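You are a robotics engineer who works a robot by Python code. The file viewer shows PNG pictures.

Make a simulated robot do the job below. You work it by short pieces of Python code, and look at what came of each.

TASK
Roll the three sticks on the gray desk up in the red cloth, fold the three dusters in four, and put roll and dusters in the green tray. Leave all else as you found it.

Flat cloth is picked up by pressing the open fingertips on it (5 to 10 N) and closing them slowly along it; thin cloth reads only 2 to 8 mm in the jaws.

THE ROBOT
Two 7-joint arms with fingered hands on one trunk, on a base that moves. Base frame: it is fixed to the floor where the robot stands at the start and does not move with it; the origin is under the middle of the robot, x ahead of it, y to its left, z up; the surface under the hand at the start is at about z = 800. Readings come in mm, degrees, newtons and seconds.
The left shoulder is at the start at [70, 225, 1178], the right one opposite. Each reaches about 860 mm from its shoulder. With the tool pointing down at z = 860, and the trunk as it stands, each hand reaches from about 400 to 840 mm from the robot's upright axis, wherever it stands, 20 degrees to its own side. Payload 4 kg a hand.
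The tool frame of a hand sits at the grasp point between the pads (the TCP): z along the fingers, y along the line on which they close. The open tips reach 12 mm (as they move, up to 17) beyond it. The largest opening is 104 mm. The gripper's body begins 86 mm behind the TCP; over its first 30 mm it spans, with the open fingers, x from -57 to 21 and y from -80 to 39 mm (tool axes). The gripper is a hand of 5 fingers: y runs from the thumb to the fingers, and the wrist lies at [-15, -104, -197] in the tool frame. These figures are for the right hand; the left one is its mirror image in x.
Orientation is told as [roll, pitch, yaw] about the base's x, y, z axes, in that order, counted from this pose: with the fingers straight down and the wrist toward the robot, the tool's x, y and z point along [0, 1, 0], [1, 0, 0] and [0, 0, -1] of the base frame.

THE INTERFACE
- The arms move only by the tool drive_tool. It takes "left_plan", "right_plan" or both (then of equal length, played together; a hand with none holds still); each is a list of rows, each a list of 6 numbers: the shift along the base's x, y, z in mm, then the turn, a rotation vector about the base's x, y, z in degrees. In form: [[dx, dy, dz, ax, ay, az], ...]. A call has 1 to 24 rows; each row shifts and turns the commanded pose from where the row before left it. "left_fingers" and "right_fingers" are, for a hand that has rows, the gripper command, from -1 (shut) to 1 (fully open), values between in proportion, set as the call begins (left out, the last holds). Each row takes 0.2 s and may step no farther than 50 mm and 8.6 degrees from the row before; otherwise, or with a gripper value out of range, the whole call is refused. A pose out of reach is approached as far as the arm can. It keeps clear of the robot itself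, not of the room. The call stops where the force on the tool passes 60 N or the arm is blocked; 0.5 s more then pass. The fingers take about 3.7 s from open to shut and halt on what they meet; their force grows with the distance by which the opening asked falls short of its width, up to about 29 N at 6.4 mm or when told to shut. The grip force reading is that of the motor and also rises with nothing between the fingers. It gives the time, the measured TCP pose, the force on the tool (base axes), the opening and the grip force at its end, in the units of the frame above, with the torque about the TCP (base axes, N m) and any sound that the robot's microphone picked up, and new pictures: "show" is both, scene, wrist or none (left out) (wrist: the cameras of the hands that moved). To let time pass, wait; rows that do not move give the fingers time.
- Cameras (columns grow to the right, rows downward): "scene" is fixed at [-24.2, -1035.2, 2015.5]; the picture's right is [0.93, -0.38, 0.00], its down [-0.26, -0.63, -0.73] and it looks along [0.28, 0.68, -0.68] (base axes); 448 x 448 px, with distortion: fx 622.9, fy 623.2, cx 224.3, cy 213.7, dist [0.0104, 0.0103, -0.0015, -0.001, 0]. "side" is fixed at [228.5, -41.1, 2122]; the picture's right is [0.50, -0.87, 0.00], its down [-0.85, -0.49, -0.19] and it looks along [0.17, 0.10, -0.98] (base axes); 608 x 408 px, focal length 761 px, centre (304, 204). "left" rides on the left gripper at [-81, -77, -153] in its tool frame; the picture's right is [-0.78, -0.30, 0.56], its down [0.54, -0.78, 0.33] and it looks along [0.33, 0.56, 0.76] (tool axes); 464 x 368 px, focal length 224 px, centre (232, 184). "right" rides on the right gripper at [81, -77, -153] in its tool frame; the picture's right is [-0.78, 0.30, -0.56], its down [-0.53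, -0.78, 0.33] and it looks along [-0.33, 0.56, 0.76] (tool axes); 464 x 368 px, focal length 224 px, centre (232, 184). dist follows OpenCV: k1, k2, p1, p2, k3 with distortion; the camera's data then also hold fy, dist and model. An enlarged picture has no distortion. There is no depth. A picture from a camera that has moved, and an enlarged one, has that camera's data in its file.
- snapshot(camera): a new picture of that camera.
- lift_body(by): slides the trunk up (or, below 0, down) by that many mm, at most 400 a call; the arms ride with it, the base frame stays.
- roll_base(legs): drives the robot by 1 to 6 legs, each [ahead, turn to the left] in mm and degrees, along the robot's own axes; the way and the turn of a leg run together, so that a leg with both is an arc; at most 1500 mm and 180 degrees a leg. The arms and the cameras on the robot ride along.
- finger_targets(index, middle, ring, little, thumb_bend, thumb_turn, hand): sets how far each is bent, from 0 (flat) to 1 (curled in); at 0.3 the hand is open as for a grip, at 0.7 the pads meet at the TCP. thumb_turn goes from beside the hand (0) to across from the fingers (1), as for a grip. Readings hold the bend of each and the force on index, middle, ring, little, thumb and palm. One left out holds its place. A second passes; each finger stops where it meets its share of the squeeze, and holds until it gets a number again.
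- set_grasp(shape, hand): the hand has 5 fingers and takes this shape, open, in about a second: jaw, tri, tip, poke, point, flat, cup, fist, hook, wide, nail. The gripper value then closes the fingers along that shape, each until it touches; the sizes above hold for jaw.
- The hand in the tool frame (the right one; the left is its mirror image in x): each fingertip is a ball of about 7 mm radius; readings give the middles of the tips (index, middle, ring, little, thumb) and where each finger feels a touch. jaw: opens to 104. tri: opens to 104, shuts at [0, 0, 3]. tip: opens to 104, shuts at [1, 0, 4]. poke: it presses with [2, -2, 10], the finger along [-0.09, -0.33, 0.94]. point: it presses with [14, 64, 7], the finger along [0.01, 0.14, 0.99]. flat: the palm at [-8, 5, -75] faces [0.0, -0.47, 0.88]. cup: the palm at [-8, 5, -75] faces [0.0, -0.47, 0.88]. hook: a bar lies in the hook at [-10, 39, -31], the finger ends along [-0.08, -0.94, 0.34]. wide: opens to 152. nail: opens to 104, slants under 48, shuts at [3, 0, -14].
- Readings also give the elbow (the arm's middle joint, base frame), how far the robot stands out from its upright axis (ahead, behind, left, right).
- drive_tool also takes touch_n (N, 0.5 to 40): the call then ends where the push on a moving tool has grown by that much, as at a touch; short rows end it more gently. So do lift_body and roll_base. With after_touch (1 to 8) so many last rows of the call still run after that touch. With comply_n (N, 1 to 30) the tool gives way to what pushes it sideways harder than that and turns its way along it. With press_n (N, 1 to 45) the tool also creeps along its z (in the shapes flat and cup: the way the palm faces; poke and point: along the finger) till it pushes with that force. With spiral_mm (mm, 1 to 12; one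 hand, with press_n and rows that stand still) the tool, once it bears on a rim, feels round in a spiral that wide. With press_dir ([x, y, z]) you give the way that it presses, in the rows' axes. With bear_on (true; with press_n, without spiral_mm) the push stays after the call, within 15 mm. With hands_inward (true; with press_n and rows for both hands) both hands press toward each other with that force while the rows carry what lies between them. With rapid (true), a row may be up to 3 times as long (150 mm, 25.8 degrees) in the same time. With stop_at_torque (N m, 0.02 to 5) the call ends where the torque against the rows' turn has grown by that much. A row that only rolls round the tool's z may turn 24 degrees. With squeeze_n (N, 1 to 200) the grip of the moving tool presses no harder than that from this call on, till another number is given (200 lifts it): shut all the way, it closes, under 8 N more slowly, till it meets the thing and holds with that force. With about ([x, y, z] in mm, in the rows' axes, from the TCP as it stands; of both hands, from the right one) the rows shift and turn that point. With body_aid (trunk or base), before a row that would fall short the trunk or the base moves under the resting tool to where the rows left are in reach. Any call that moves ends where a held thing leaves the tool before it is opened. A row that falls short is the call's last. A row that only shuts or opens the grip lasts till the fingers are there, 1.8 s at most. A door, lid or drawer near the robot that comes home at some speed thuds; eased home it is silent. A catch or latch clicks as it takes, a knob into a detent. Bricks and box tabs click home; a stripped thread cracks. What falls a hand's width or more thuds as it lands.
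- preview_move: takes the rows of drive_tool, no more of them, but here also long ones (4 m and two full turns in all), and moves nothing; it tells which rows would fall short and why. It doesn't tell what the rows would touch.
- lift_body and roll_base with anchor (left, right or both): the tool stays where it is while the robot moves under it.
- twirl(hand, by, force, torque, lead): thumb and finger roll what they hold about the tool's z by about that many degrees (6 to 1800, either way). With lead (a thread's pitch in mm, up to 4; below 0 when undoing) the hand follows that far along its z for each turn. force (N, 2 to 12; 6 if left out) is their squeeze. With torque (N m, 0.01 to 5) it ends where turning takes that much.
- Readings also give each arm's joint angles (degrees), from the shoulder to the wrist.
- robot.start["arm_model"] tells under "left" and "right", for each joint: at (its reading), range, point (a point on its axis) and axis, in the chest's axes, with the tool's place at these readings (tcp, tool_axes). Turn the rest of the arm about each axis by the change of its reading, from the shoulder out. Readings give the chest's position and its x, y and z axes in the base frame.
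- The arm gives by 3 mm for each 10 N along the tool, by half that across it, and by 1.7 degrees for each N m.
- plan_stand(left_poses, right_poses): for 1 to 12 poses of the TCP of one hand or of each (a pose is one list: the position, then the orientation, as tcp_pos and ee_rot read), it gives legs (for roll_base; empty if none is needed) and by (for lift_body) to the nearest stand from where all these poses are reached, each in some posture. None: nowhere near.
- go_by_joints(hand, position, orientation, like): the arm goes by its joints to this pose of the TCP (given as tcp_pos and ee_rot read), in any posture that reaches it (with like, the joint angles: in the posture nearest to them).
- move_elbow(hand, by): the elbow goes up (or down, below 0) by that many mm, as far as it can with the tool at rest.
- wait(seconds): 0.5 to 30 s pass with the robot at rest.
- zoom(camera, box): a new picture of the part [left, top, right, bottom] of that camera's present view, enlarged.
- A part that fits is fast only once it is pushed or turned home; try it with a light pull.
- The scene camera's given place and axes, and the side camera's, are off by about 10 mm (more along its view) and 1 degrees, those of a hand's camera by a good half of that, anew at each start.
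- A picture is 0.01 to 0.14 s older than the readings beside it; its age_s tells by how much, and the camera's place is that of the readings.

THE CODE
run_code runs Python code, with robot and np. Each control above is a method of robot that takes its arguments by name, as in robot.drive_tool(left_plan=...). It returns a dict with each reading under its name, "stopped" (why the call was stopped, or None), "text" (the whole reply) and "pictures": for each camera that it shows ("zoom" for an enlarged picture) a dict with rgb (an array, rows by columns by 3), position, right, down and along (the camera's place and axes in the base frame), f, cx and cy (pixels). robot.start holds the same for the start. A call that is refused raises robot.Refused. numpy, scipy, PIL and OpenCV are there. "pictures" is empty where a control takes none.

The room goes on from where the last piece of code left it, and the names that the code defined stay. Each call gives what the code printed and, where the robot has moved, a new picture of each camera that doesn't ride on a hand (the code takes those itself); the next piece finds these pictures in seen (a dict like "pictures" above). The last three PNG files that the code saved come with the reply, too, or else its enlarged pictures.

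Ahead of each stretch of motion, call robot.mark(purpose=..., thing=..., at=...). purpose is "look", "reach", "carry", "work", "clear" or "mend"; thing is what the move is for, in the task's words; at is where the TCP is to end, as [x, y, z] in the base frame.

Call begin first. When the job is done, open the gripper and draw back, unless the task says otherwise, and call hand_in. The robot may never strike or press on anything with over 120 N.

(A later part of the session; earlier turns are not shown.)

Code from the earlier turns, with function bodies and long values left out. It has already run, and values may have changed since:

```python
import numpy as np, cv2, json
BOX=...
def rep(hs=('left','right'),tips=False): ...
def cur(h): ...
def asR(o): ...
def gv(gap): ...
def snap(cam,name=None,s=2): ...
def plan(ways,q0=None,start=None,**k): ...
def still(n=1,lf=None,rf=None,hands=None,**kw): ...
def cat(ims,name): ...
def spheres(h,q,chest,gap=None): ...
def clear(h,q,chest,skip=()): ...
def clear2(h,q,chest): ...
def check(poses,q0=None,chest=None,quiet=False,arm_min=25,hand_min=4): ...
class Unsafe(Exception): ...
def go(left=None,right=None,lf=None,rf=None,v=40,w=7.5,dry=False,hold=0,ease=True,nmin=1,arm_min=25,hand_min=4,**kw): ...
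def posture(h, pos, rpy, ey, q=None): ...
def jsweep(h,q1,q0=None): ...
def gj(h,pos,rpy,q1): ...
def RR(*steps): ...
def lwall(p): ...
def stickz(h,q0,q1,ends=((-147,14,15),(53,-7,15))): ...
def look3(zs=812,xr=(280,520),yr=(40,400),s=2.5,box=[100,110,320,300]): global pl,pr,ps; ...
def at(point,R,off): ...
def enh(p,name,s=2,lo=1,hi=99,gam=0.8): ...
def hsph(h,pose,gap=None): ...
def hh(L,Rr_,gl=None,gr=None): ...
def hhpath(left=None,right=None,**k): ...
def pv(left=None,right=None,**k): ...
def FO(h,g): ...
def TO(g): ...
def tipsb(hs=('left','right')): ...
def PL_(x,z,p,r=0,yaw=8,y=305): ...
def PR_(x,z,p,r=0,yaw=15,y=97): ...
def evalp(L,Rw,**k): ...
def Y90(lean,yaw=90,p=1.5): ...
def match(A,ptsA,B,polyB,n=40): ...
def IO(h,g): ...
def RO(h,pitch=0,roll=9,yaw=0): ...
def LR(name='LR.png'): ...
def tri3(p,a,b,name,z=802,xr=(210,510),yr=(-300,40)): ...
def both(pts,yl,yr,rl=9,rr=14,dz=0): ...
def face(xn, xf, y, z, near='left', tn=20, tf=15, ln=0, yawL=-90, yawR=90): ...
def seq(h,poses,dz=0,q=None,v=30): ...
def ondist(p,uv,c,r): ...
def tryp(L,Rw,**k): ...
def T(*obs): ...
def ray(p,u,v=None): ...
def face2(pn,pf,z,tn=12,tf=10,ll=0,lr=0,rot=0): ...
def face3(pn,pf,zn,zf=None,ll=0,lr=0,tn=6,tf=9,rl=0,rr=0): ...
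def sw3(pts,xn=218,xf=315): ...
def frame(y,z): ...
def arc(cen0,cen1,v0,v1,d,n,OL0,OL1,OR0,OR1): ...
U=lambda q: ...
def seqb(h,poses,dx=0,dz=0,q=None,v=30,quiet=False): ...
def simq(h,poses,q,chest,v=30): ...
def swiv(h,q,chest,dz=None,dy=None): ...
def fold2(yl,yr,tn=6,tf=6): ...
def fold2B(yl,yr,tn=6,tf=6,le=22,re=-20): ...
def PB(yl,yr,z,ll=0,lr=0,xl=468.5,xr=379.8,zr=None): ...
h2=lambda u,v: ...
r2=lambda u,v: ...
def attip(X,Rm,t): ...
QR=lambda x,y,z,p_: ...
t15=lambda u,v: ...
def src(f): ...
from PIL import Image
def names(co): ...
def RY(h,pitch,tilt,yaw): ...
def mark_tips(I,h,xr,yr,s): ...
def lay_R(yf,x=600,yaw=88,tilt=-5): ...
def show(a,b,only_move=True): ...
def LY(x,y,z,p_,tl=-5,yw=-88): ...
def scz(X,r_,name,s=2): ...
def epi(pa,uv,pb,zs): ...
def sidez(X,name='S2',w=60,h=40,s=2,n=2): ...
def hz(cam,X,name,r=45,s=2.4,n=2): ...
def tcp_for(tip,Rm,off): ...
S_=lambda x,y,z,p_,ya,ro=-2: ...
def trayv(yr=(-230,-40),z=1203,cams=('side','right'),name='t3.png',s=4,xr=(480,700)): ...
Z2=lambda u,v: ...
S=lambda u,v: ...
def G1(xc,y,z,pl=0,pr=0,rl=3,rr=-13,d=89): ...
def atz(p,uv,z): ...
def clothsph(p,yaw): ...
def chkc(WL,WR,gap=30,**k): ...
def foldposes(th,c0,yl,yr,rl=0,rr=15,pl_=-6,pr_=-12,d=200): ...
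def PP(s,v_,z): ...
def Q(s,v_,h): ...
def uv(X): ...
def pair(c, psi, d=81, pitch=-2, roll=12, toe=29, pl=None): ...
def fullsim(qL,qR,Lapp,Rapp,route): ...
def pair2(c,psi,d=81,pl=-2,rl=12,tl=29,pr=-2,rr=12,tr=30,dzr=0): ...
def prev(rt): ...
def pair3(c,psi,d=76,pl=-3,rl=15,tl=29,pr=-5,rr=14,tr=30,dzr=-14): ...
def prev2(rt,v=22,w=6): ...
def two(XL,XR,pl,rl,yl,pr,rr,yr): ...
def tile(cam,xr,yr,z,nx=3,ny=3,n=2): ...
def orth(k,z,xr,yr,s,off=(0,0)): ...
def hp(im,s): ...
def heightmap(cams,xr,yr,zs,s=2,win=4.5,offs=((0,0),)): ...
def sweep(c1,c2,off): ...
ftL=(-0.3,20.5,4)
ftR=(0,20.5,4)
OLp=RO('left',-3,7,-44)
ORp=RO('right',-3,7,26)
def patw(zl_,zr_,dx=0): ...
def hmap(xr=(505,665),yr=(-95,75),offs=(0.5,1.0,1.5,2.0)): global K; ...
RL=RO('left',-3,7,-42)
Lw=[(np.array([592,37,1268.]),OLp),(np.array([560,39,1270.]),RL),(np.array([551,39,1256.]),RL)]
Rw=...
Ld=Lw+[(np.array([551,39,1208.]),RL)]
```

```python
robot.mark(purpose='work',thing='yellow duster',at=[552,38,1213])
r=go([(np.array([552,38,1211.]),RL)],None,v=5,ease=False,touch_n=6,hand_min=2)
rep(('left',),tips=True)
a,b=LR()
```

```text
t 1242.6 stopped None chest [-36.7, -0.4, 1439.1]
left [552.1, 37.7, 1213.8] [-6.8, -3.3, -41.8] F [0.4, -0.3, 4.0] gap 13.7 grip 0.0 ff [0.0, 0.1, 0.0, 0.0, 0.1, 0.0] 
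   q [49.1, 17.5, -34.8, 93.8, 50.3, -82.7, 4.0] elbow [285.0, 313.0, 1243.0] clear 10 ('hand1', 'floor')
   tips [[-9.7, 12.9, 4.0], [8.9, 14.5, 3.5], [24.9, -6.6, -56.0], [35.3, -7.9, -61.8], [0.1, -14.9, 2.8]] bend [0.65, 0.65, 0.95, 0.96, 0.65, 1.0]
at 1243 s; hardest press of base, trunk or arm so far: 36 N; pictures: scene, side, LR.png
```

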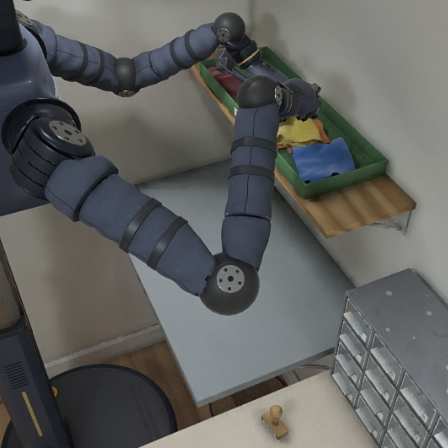

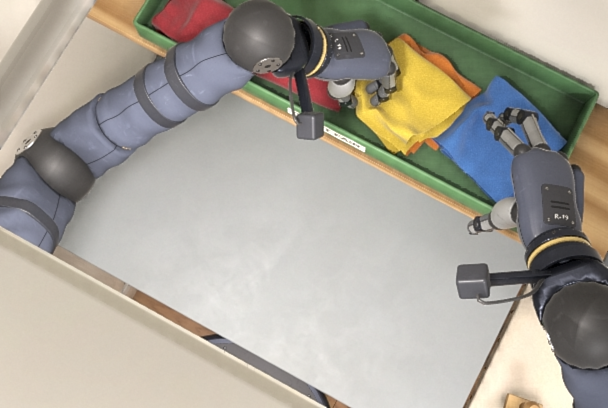

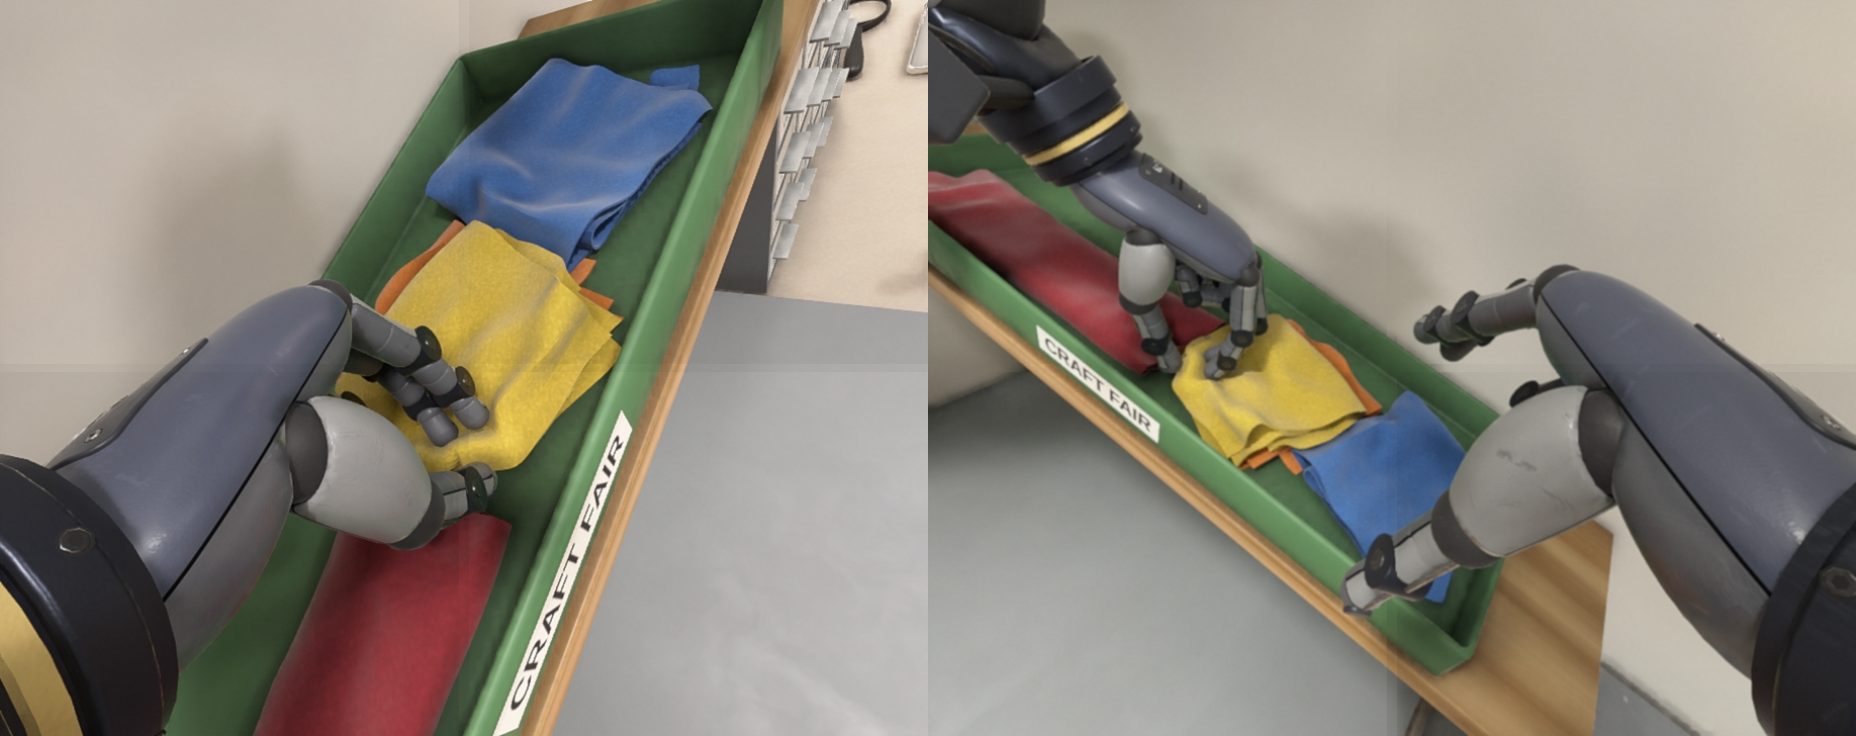

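```python
robot.mark(purpose='clear',thing='yellow duster',at=[545,40,1282])
r=go([(np.array([552,38,1250.]),RL),(np.array([545,40,1282.]),RO('left',-5,9,-40))],None,lf=gv(22),v=14,hand_min=2)
rep(('left',),tips=True)
a,b=LR()
```

```text
t 1244.3 stopped None chest [-36.1, -0.2, 1439.0]
left [544.5, 40.2, 1279.0] [-9.2, -4.6, -39.8] F [0.5, -0.6, -2.6] gap 22.8 grip 0.0 ff [0.1, 0.0, 0.1, 0.0, 0.0, 0.0] 
   q [54.2, 17.3, -31.6, 96.9, 53.5, -89.2, 9.7] elbow [302.0, 313.0, 1267.0] clear 46 ('hand4', 'tray_f')
   tips [[-9.3, 16.5, 3.9], [10.0, 18.4, 4.4], [24.9, -6.6, -56.0], [35.3, -7.9, -61.8], [-0.3, -19.4, 2.6]] bend [0.62, 0.62, 0.95, 0.96, 0.61, 1.0]
at 1244 s; hardest press of base, trunk or arm so far: 36 N; pictures: scene, side, LR.png
```

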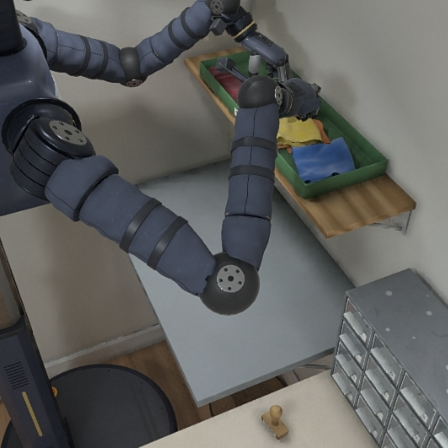

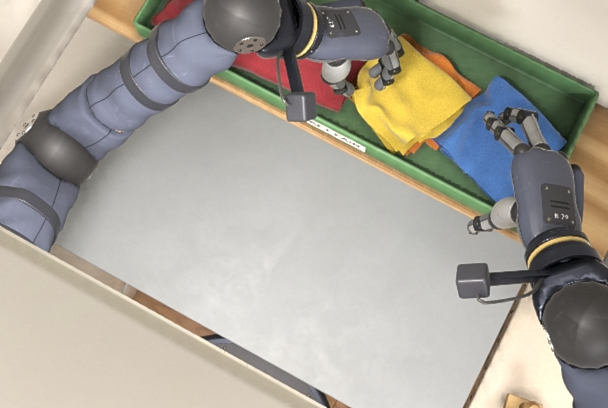

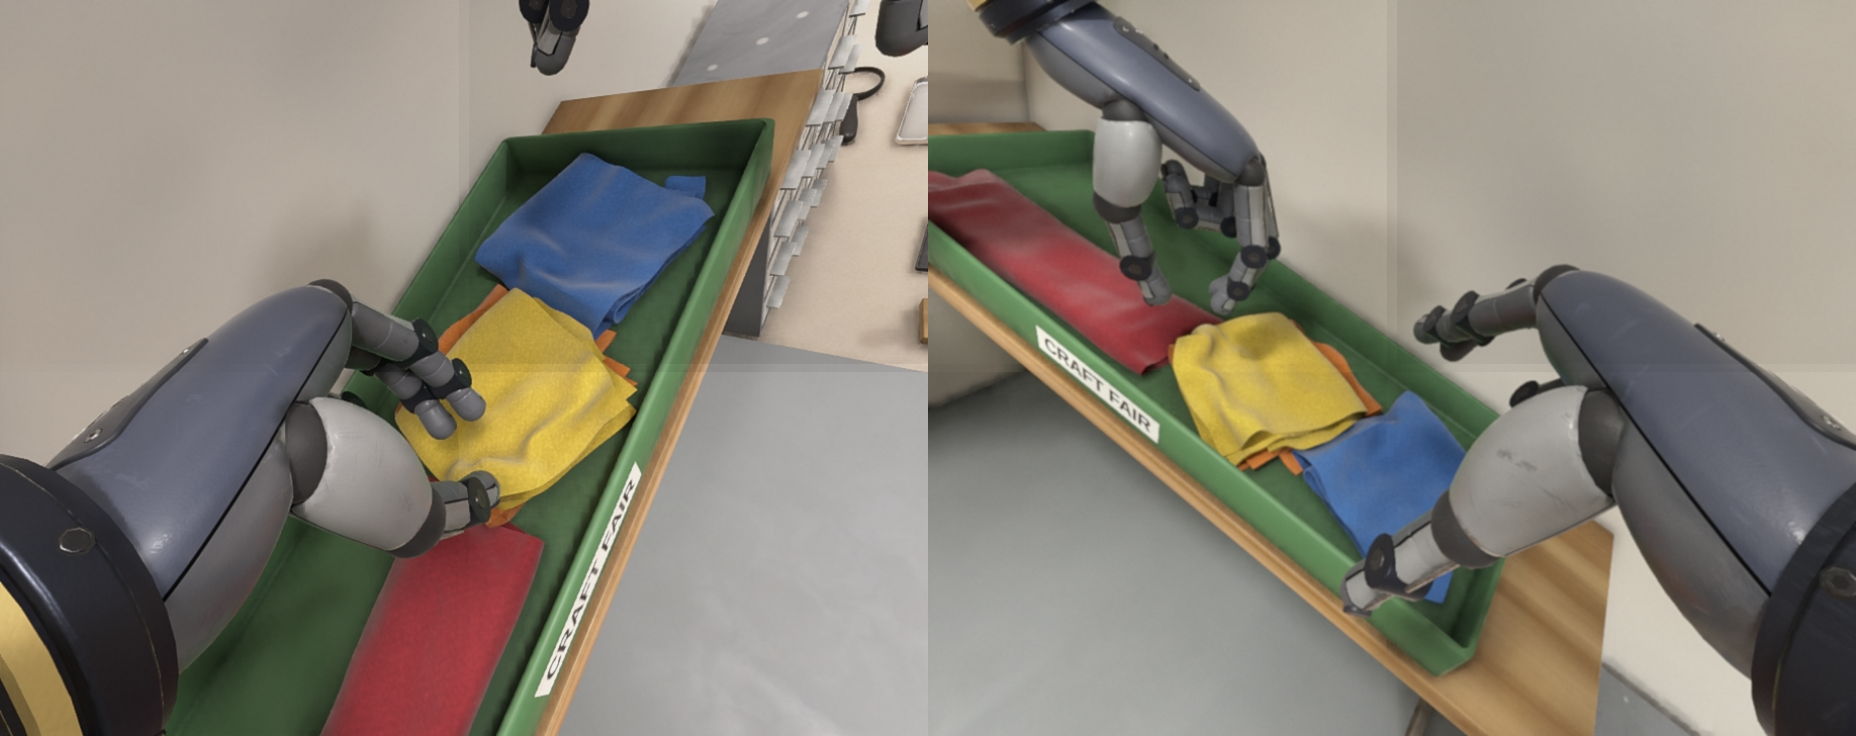

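```python
try: hmap()
except Exception as e: print(e)
Lf=[(np.array([510,45,1330.]),RO('left',-12,15,-36)),(np.array([432,42,1385.]),RO('left',-18,19,-33))]
Rf=[(np.array([475,-145,1355.]),RO('right',-18,18,18)),(np.array([440,-165,1385.]),RO('right',-20,18,16))]
print(evalp(Lf,Rf,v=30)); print(tryp(Lf,Rf,v=30))
print(hh(Lf[-1],Rf[-1],104,104))
print(BOX)
```

```text
y:   60   50   40   30   20   10    0  -10  -20  -30  -40  -50  -60  -70  -80
x 650      .    .    .    .    .    .    .    .    .    0   -3   -4    5   -1   -4
x 640     44    .   21    .    .    .    .    .   28   10   19    6   10    8    6
x 630      .    .   22   11    .    .    .    .   23   21   16   15   14   15   14
x 620      .   -2   23   14    .    .    .    .   32   30   21   20   19   16    .
x 610      .    .    .    .    .    .   12    .   41   20   19   19   19   19   17
x 600      .   19   19   39   18    .    .   55   19   19   18   18   19   19   19
x 590      .   17   16   14   14    .    .   19   19   19   18   15    .   20   38
x 580      .    3    7   15   16   16   14   14   14   14   13   12   12   18   39
x 570      .    .    .   16   16   17   17   17   14   13   12   12    .    7   30
x 560      .    .    .    .   16   16   18   18   18   15   14   14   10    7    .
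x 550      8   -4    .    .    .   22   17   18   18   17   17    .   11    8   11
x 540      5    5    9    2    .   28   29   22   21   23    .    1    1   -2   -3
x 530      6    .   -3   12    3   -2   12   22   22   23   28   13   34   -5   -4
x 520      2    .    .   -4   19   16    0    2   35    .    5    .    .    .    .
{'left': (46, 54, 332, 17, np.float64(0.0)), 'right': (231, 97, -471, 11, np.float64(0.0)), 'hh': (121, 7, 0)}
every row is in reach
(134, 0, 0)
{'desk': ([200, -333, 770], [705, 445, 798]), 'shelf': ([484, -322, 1168], [712, 440, 1188]), 'tray_f': ([493, -220, 1188], [503, 336, 1229]), 'bwall': ([701, -900, 0], [900, 600, 2500]), 'cab': ([515, -900, 745], [712, -365, 1048]), 'table': ([-100, -1200, 700], [712, -365, 750]), 'brk': ([600, -315, 1085], [712, -295, 1170]), 'stamp': ([322, -472, 750], [382, -410, 828]), 'tray_r': ([493, -221, 1188], [698, -213, 1229]), 'tray_l': ([490, 329, 1188], [698, 338, 1229]), 'tray_b': ([689, -220, 1188], [698, 338, 1229]), 'floor': ([493, -220, 1188], [698, 338, 1192])}
at 1244 s; hardest press of base, trunk or arm so far: 36 N; pictures: scene, side, 4576_zoom.png, 4577_zoom.png, 4578_zoom.png
```

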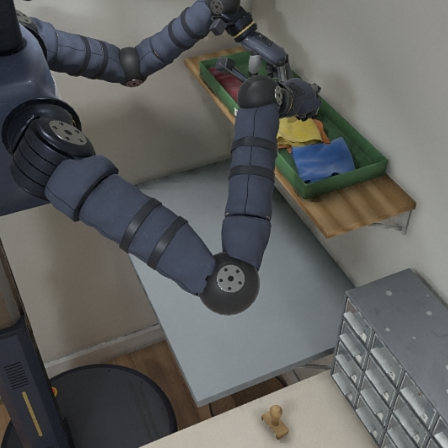

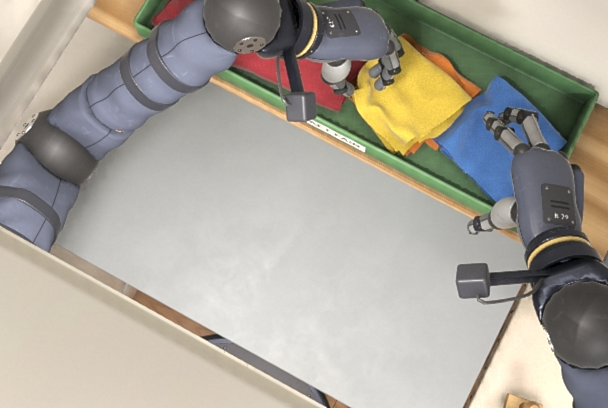

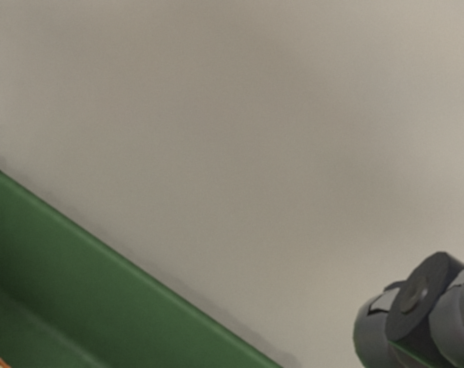

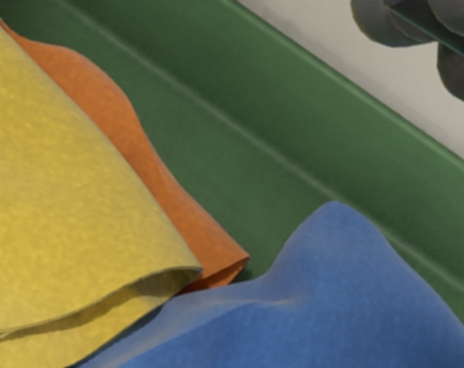

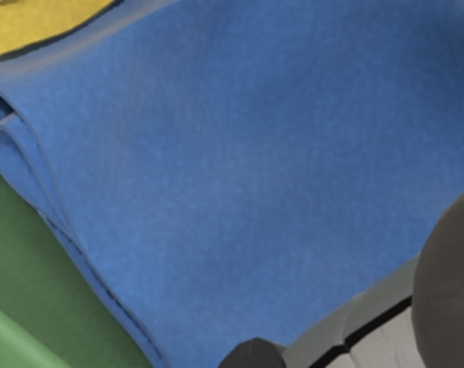

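```python
robot.mark(purpose='clear',thing='green tray',at=[432,42,1385])
r=go(Lf,Rf,lf=1,v=14)
rep(tips=True)
a,b=LR()
```

```text
t 1247.3 stopped None chest [-36.5, -0.3, 1439.0]
left [431.8, 42.5, 1384.4] [-19.2, -18.0, -33.1] F [2.5, -0.8, -1.9] gap 103.6 grip 0.0 ff [0.0, 0.1, 0.0, 0.1, 0.0, 0.0] 
   q [50.2, 20.6, -19.4, 126.5, 59.0, -95.4, 32.5] elbow [285.0, 335.0, 1254.0] clear 44 ('fore0.0', 'lwall')
   tips [[-10.0, 58.2, 3.7], [8.7, 58.8, 4.4], [24.9, -6.6, -56.0], [35.3, -7.9, -61.8], [-0.3, -60.4, 1.1]] bend [0.3, 0.3, 0.95, 0.96, 0.3, 0.97]
right [440.0, -165.2, 1384.7] [18.0, -20.1, 16.1] F [0.1, -0.1, 2.9] gap 102.9 grip 0.0 ff [0.0, 0.0, 0.0, 0.0, 0.0, 0.0] 
   q [52.3, 60.2, -26.6, 133.4, 67.7, -70.8, 48.0] elbow [180.0, -507.0, 1348.0] clear 160 ('hand2', 'tray_f')
   tips [[8.5, 57.3, 3.4], [-9.1, 59.1, 4.2], [-24.8, -7.7, -54.8], [-36.3, -8.2, -62.4], [-0.9, -60.5, 2.2]] bend [0.31, 0.3, 0.95, 0.96, 0.3, 0.97]
at 1247 s; hardest press of base, trunk or arm so far: 36 N; pictures: scene, side, LR.png
```

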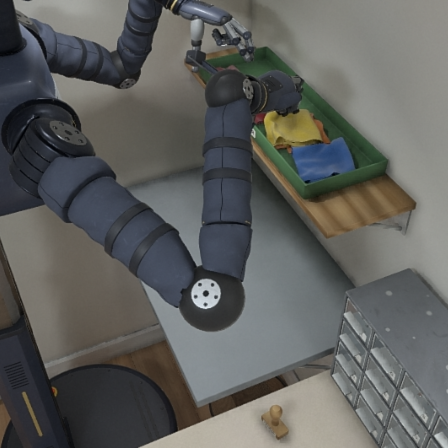

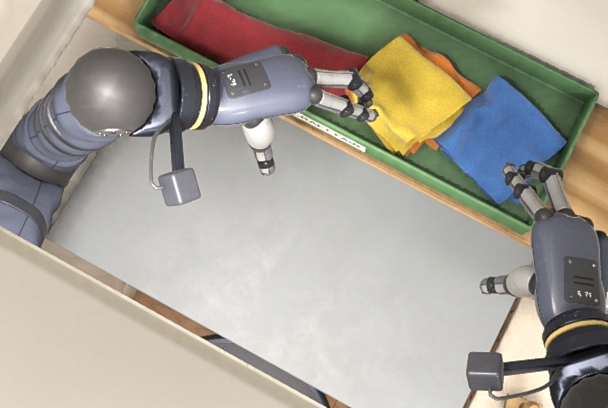

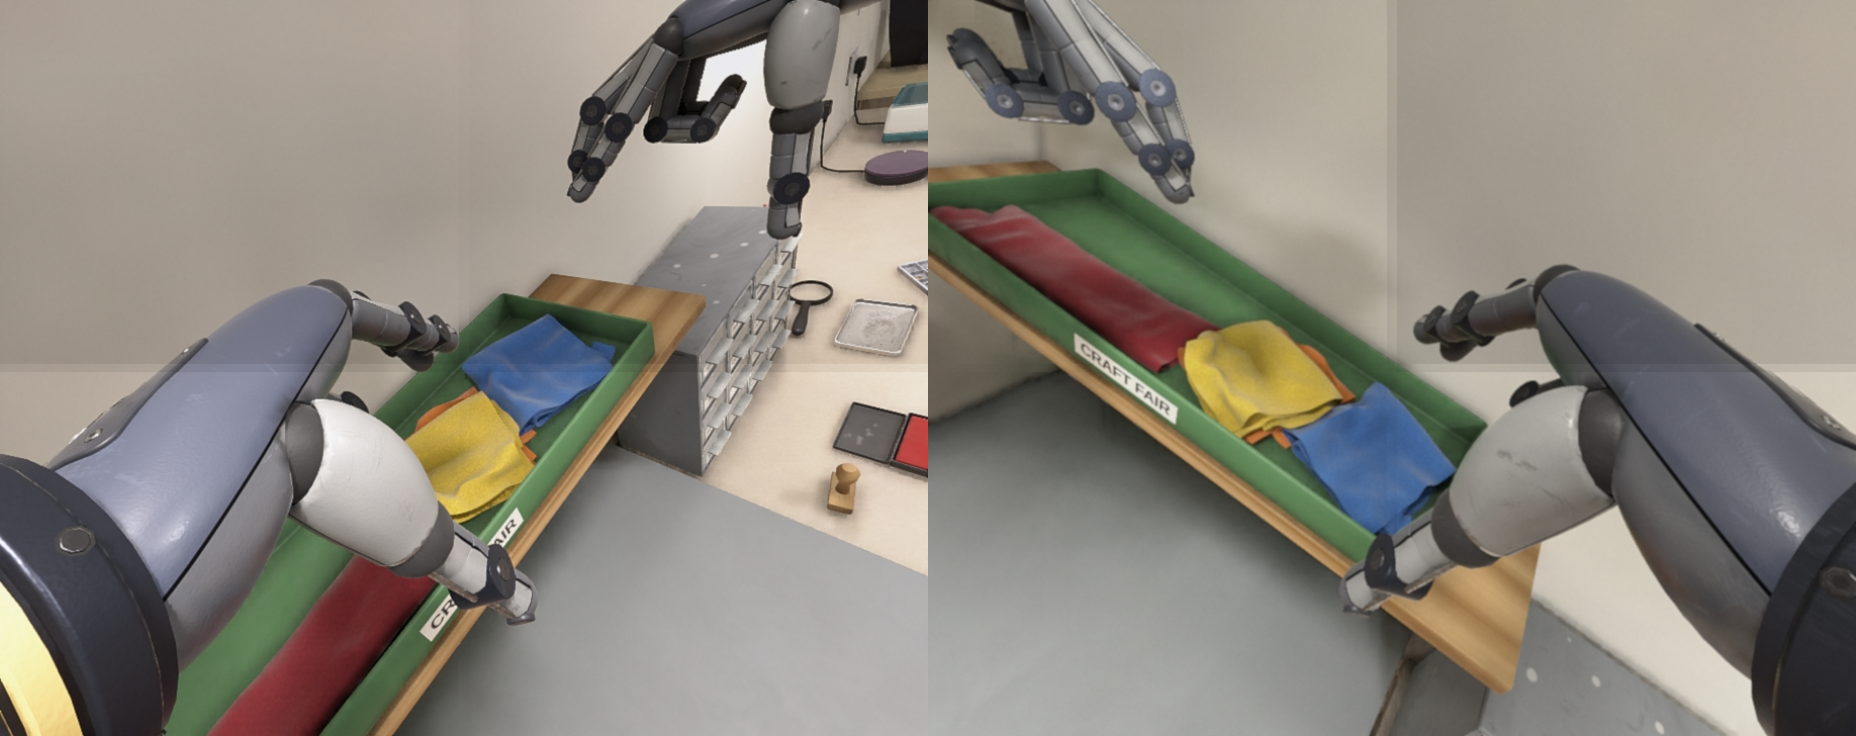

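```python
k=trayv(yr=(-235,345),z=1205,cams=('side',),name='final_tray.png',s=2.5,xr=(470,710))
p=scz((590,-30,1210),60,'finsc',s=2)
s0=robot.start['pictures']['scene']['rgb']; s1=robot.snapshot(camera='scene')['pictures']['scene']['rgb']
d0=robot.start['pictures']['side']['rgb']; d1=robot.snapshot(camera='side')['pictures']['side']['rgb']
im=np.zeros((448+408,1216,3),np.uint8); im[:448,:448]=s0; im[:448,608:608+448]=s1; im[448:,:608]=d0; im[448:,608:]=d1
Image.fromarray(im).save('cmp.png')
```

```text
finsc (448, 448, 3) 2325.5 -55.1 528.2
at 1247 s; hardest press of base, trunk or arm so far: 36 N; pictures: finsc.png, finsc_e.png, cmp.png
```

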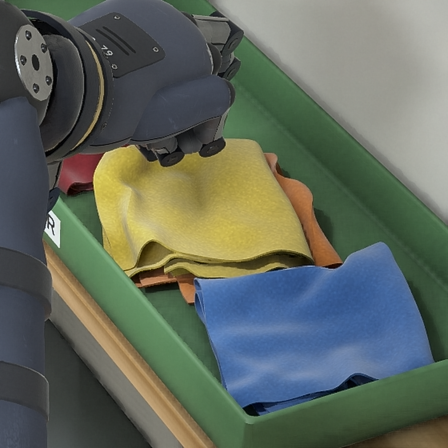

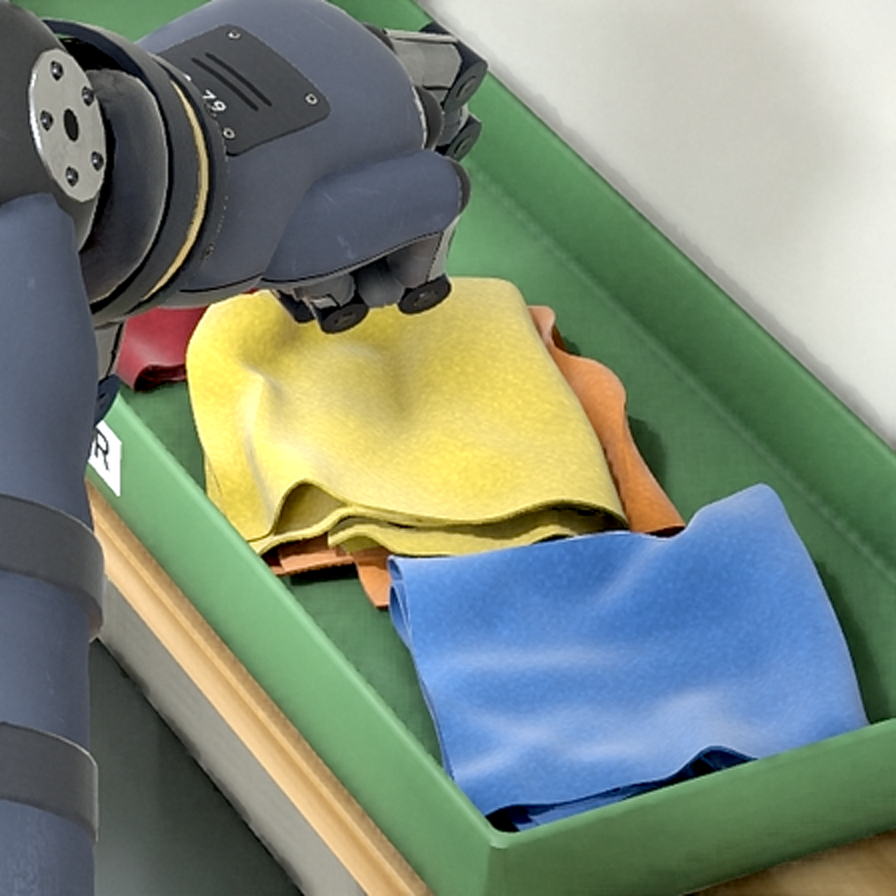

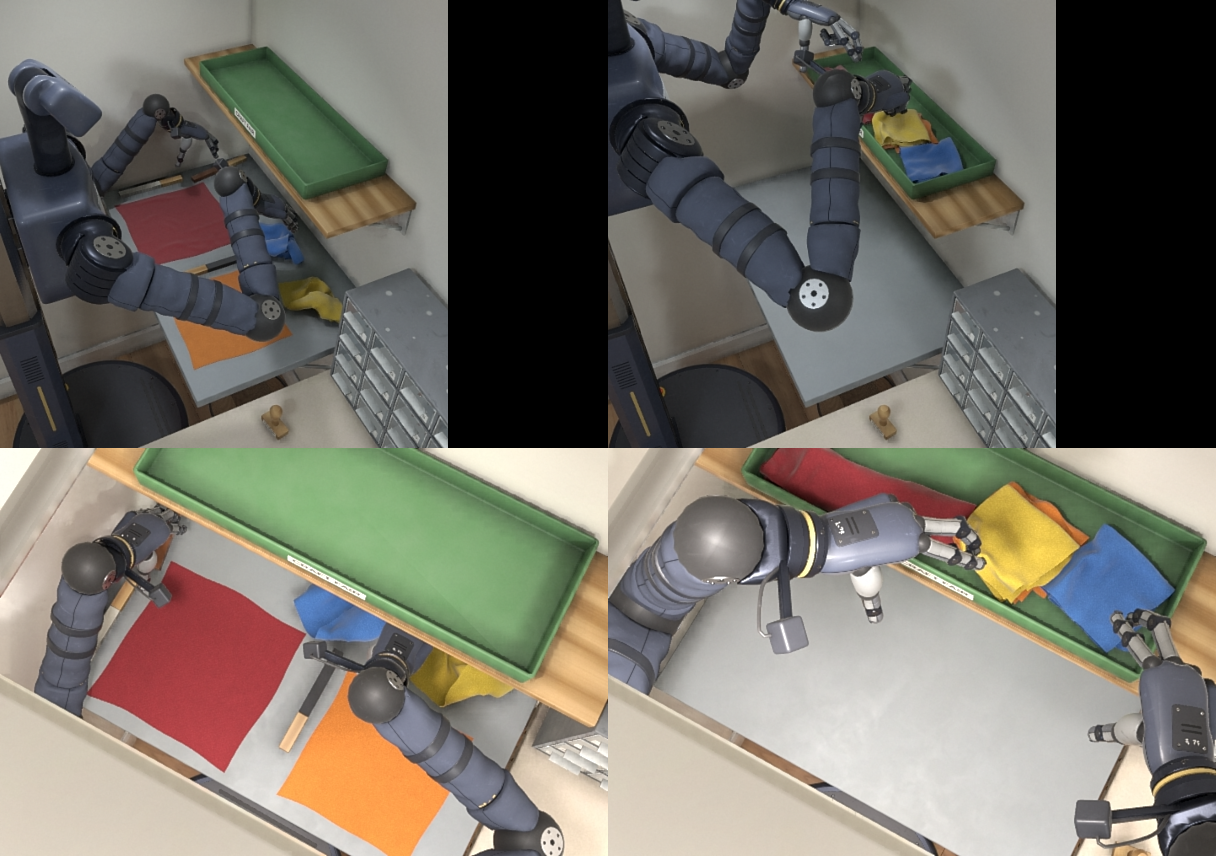

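Request:
hand_in()

```text
Handed in.
```

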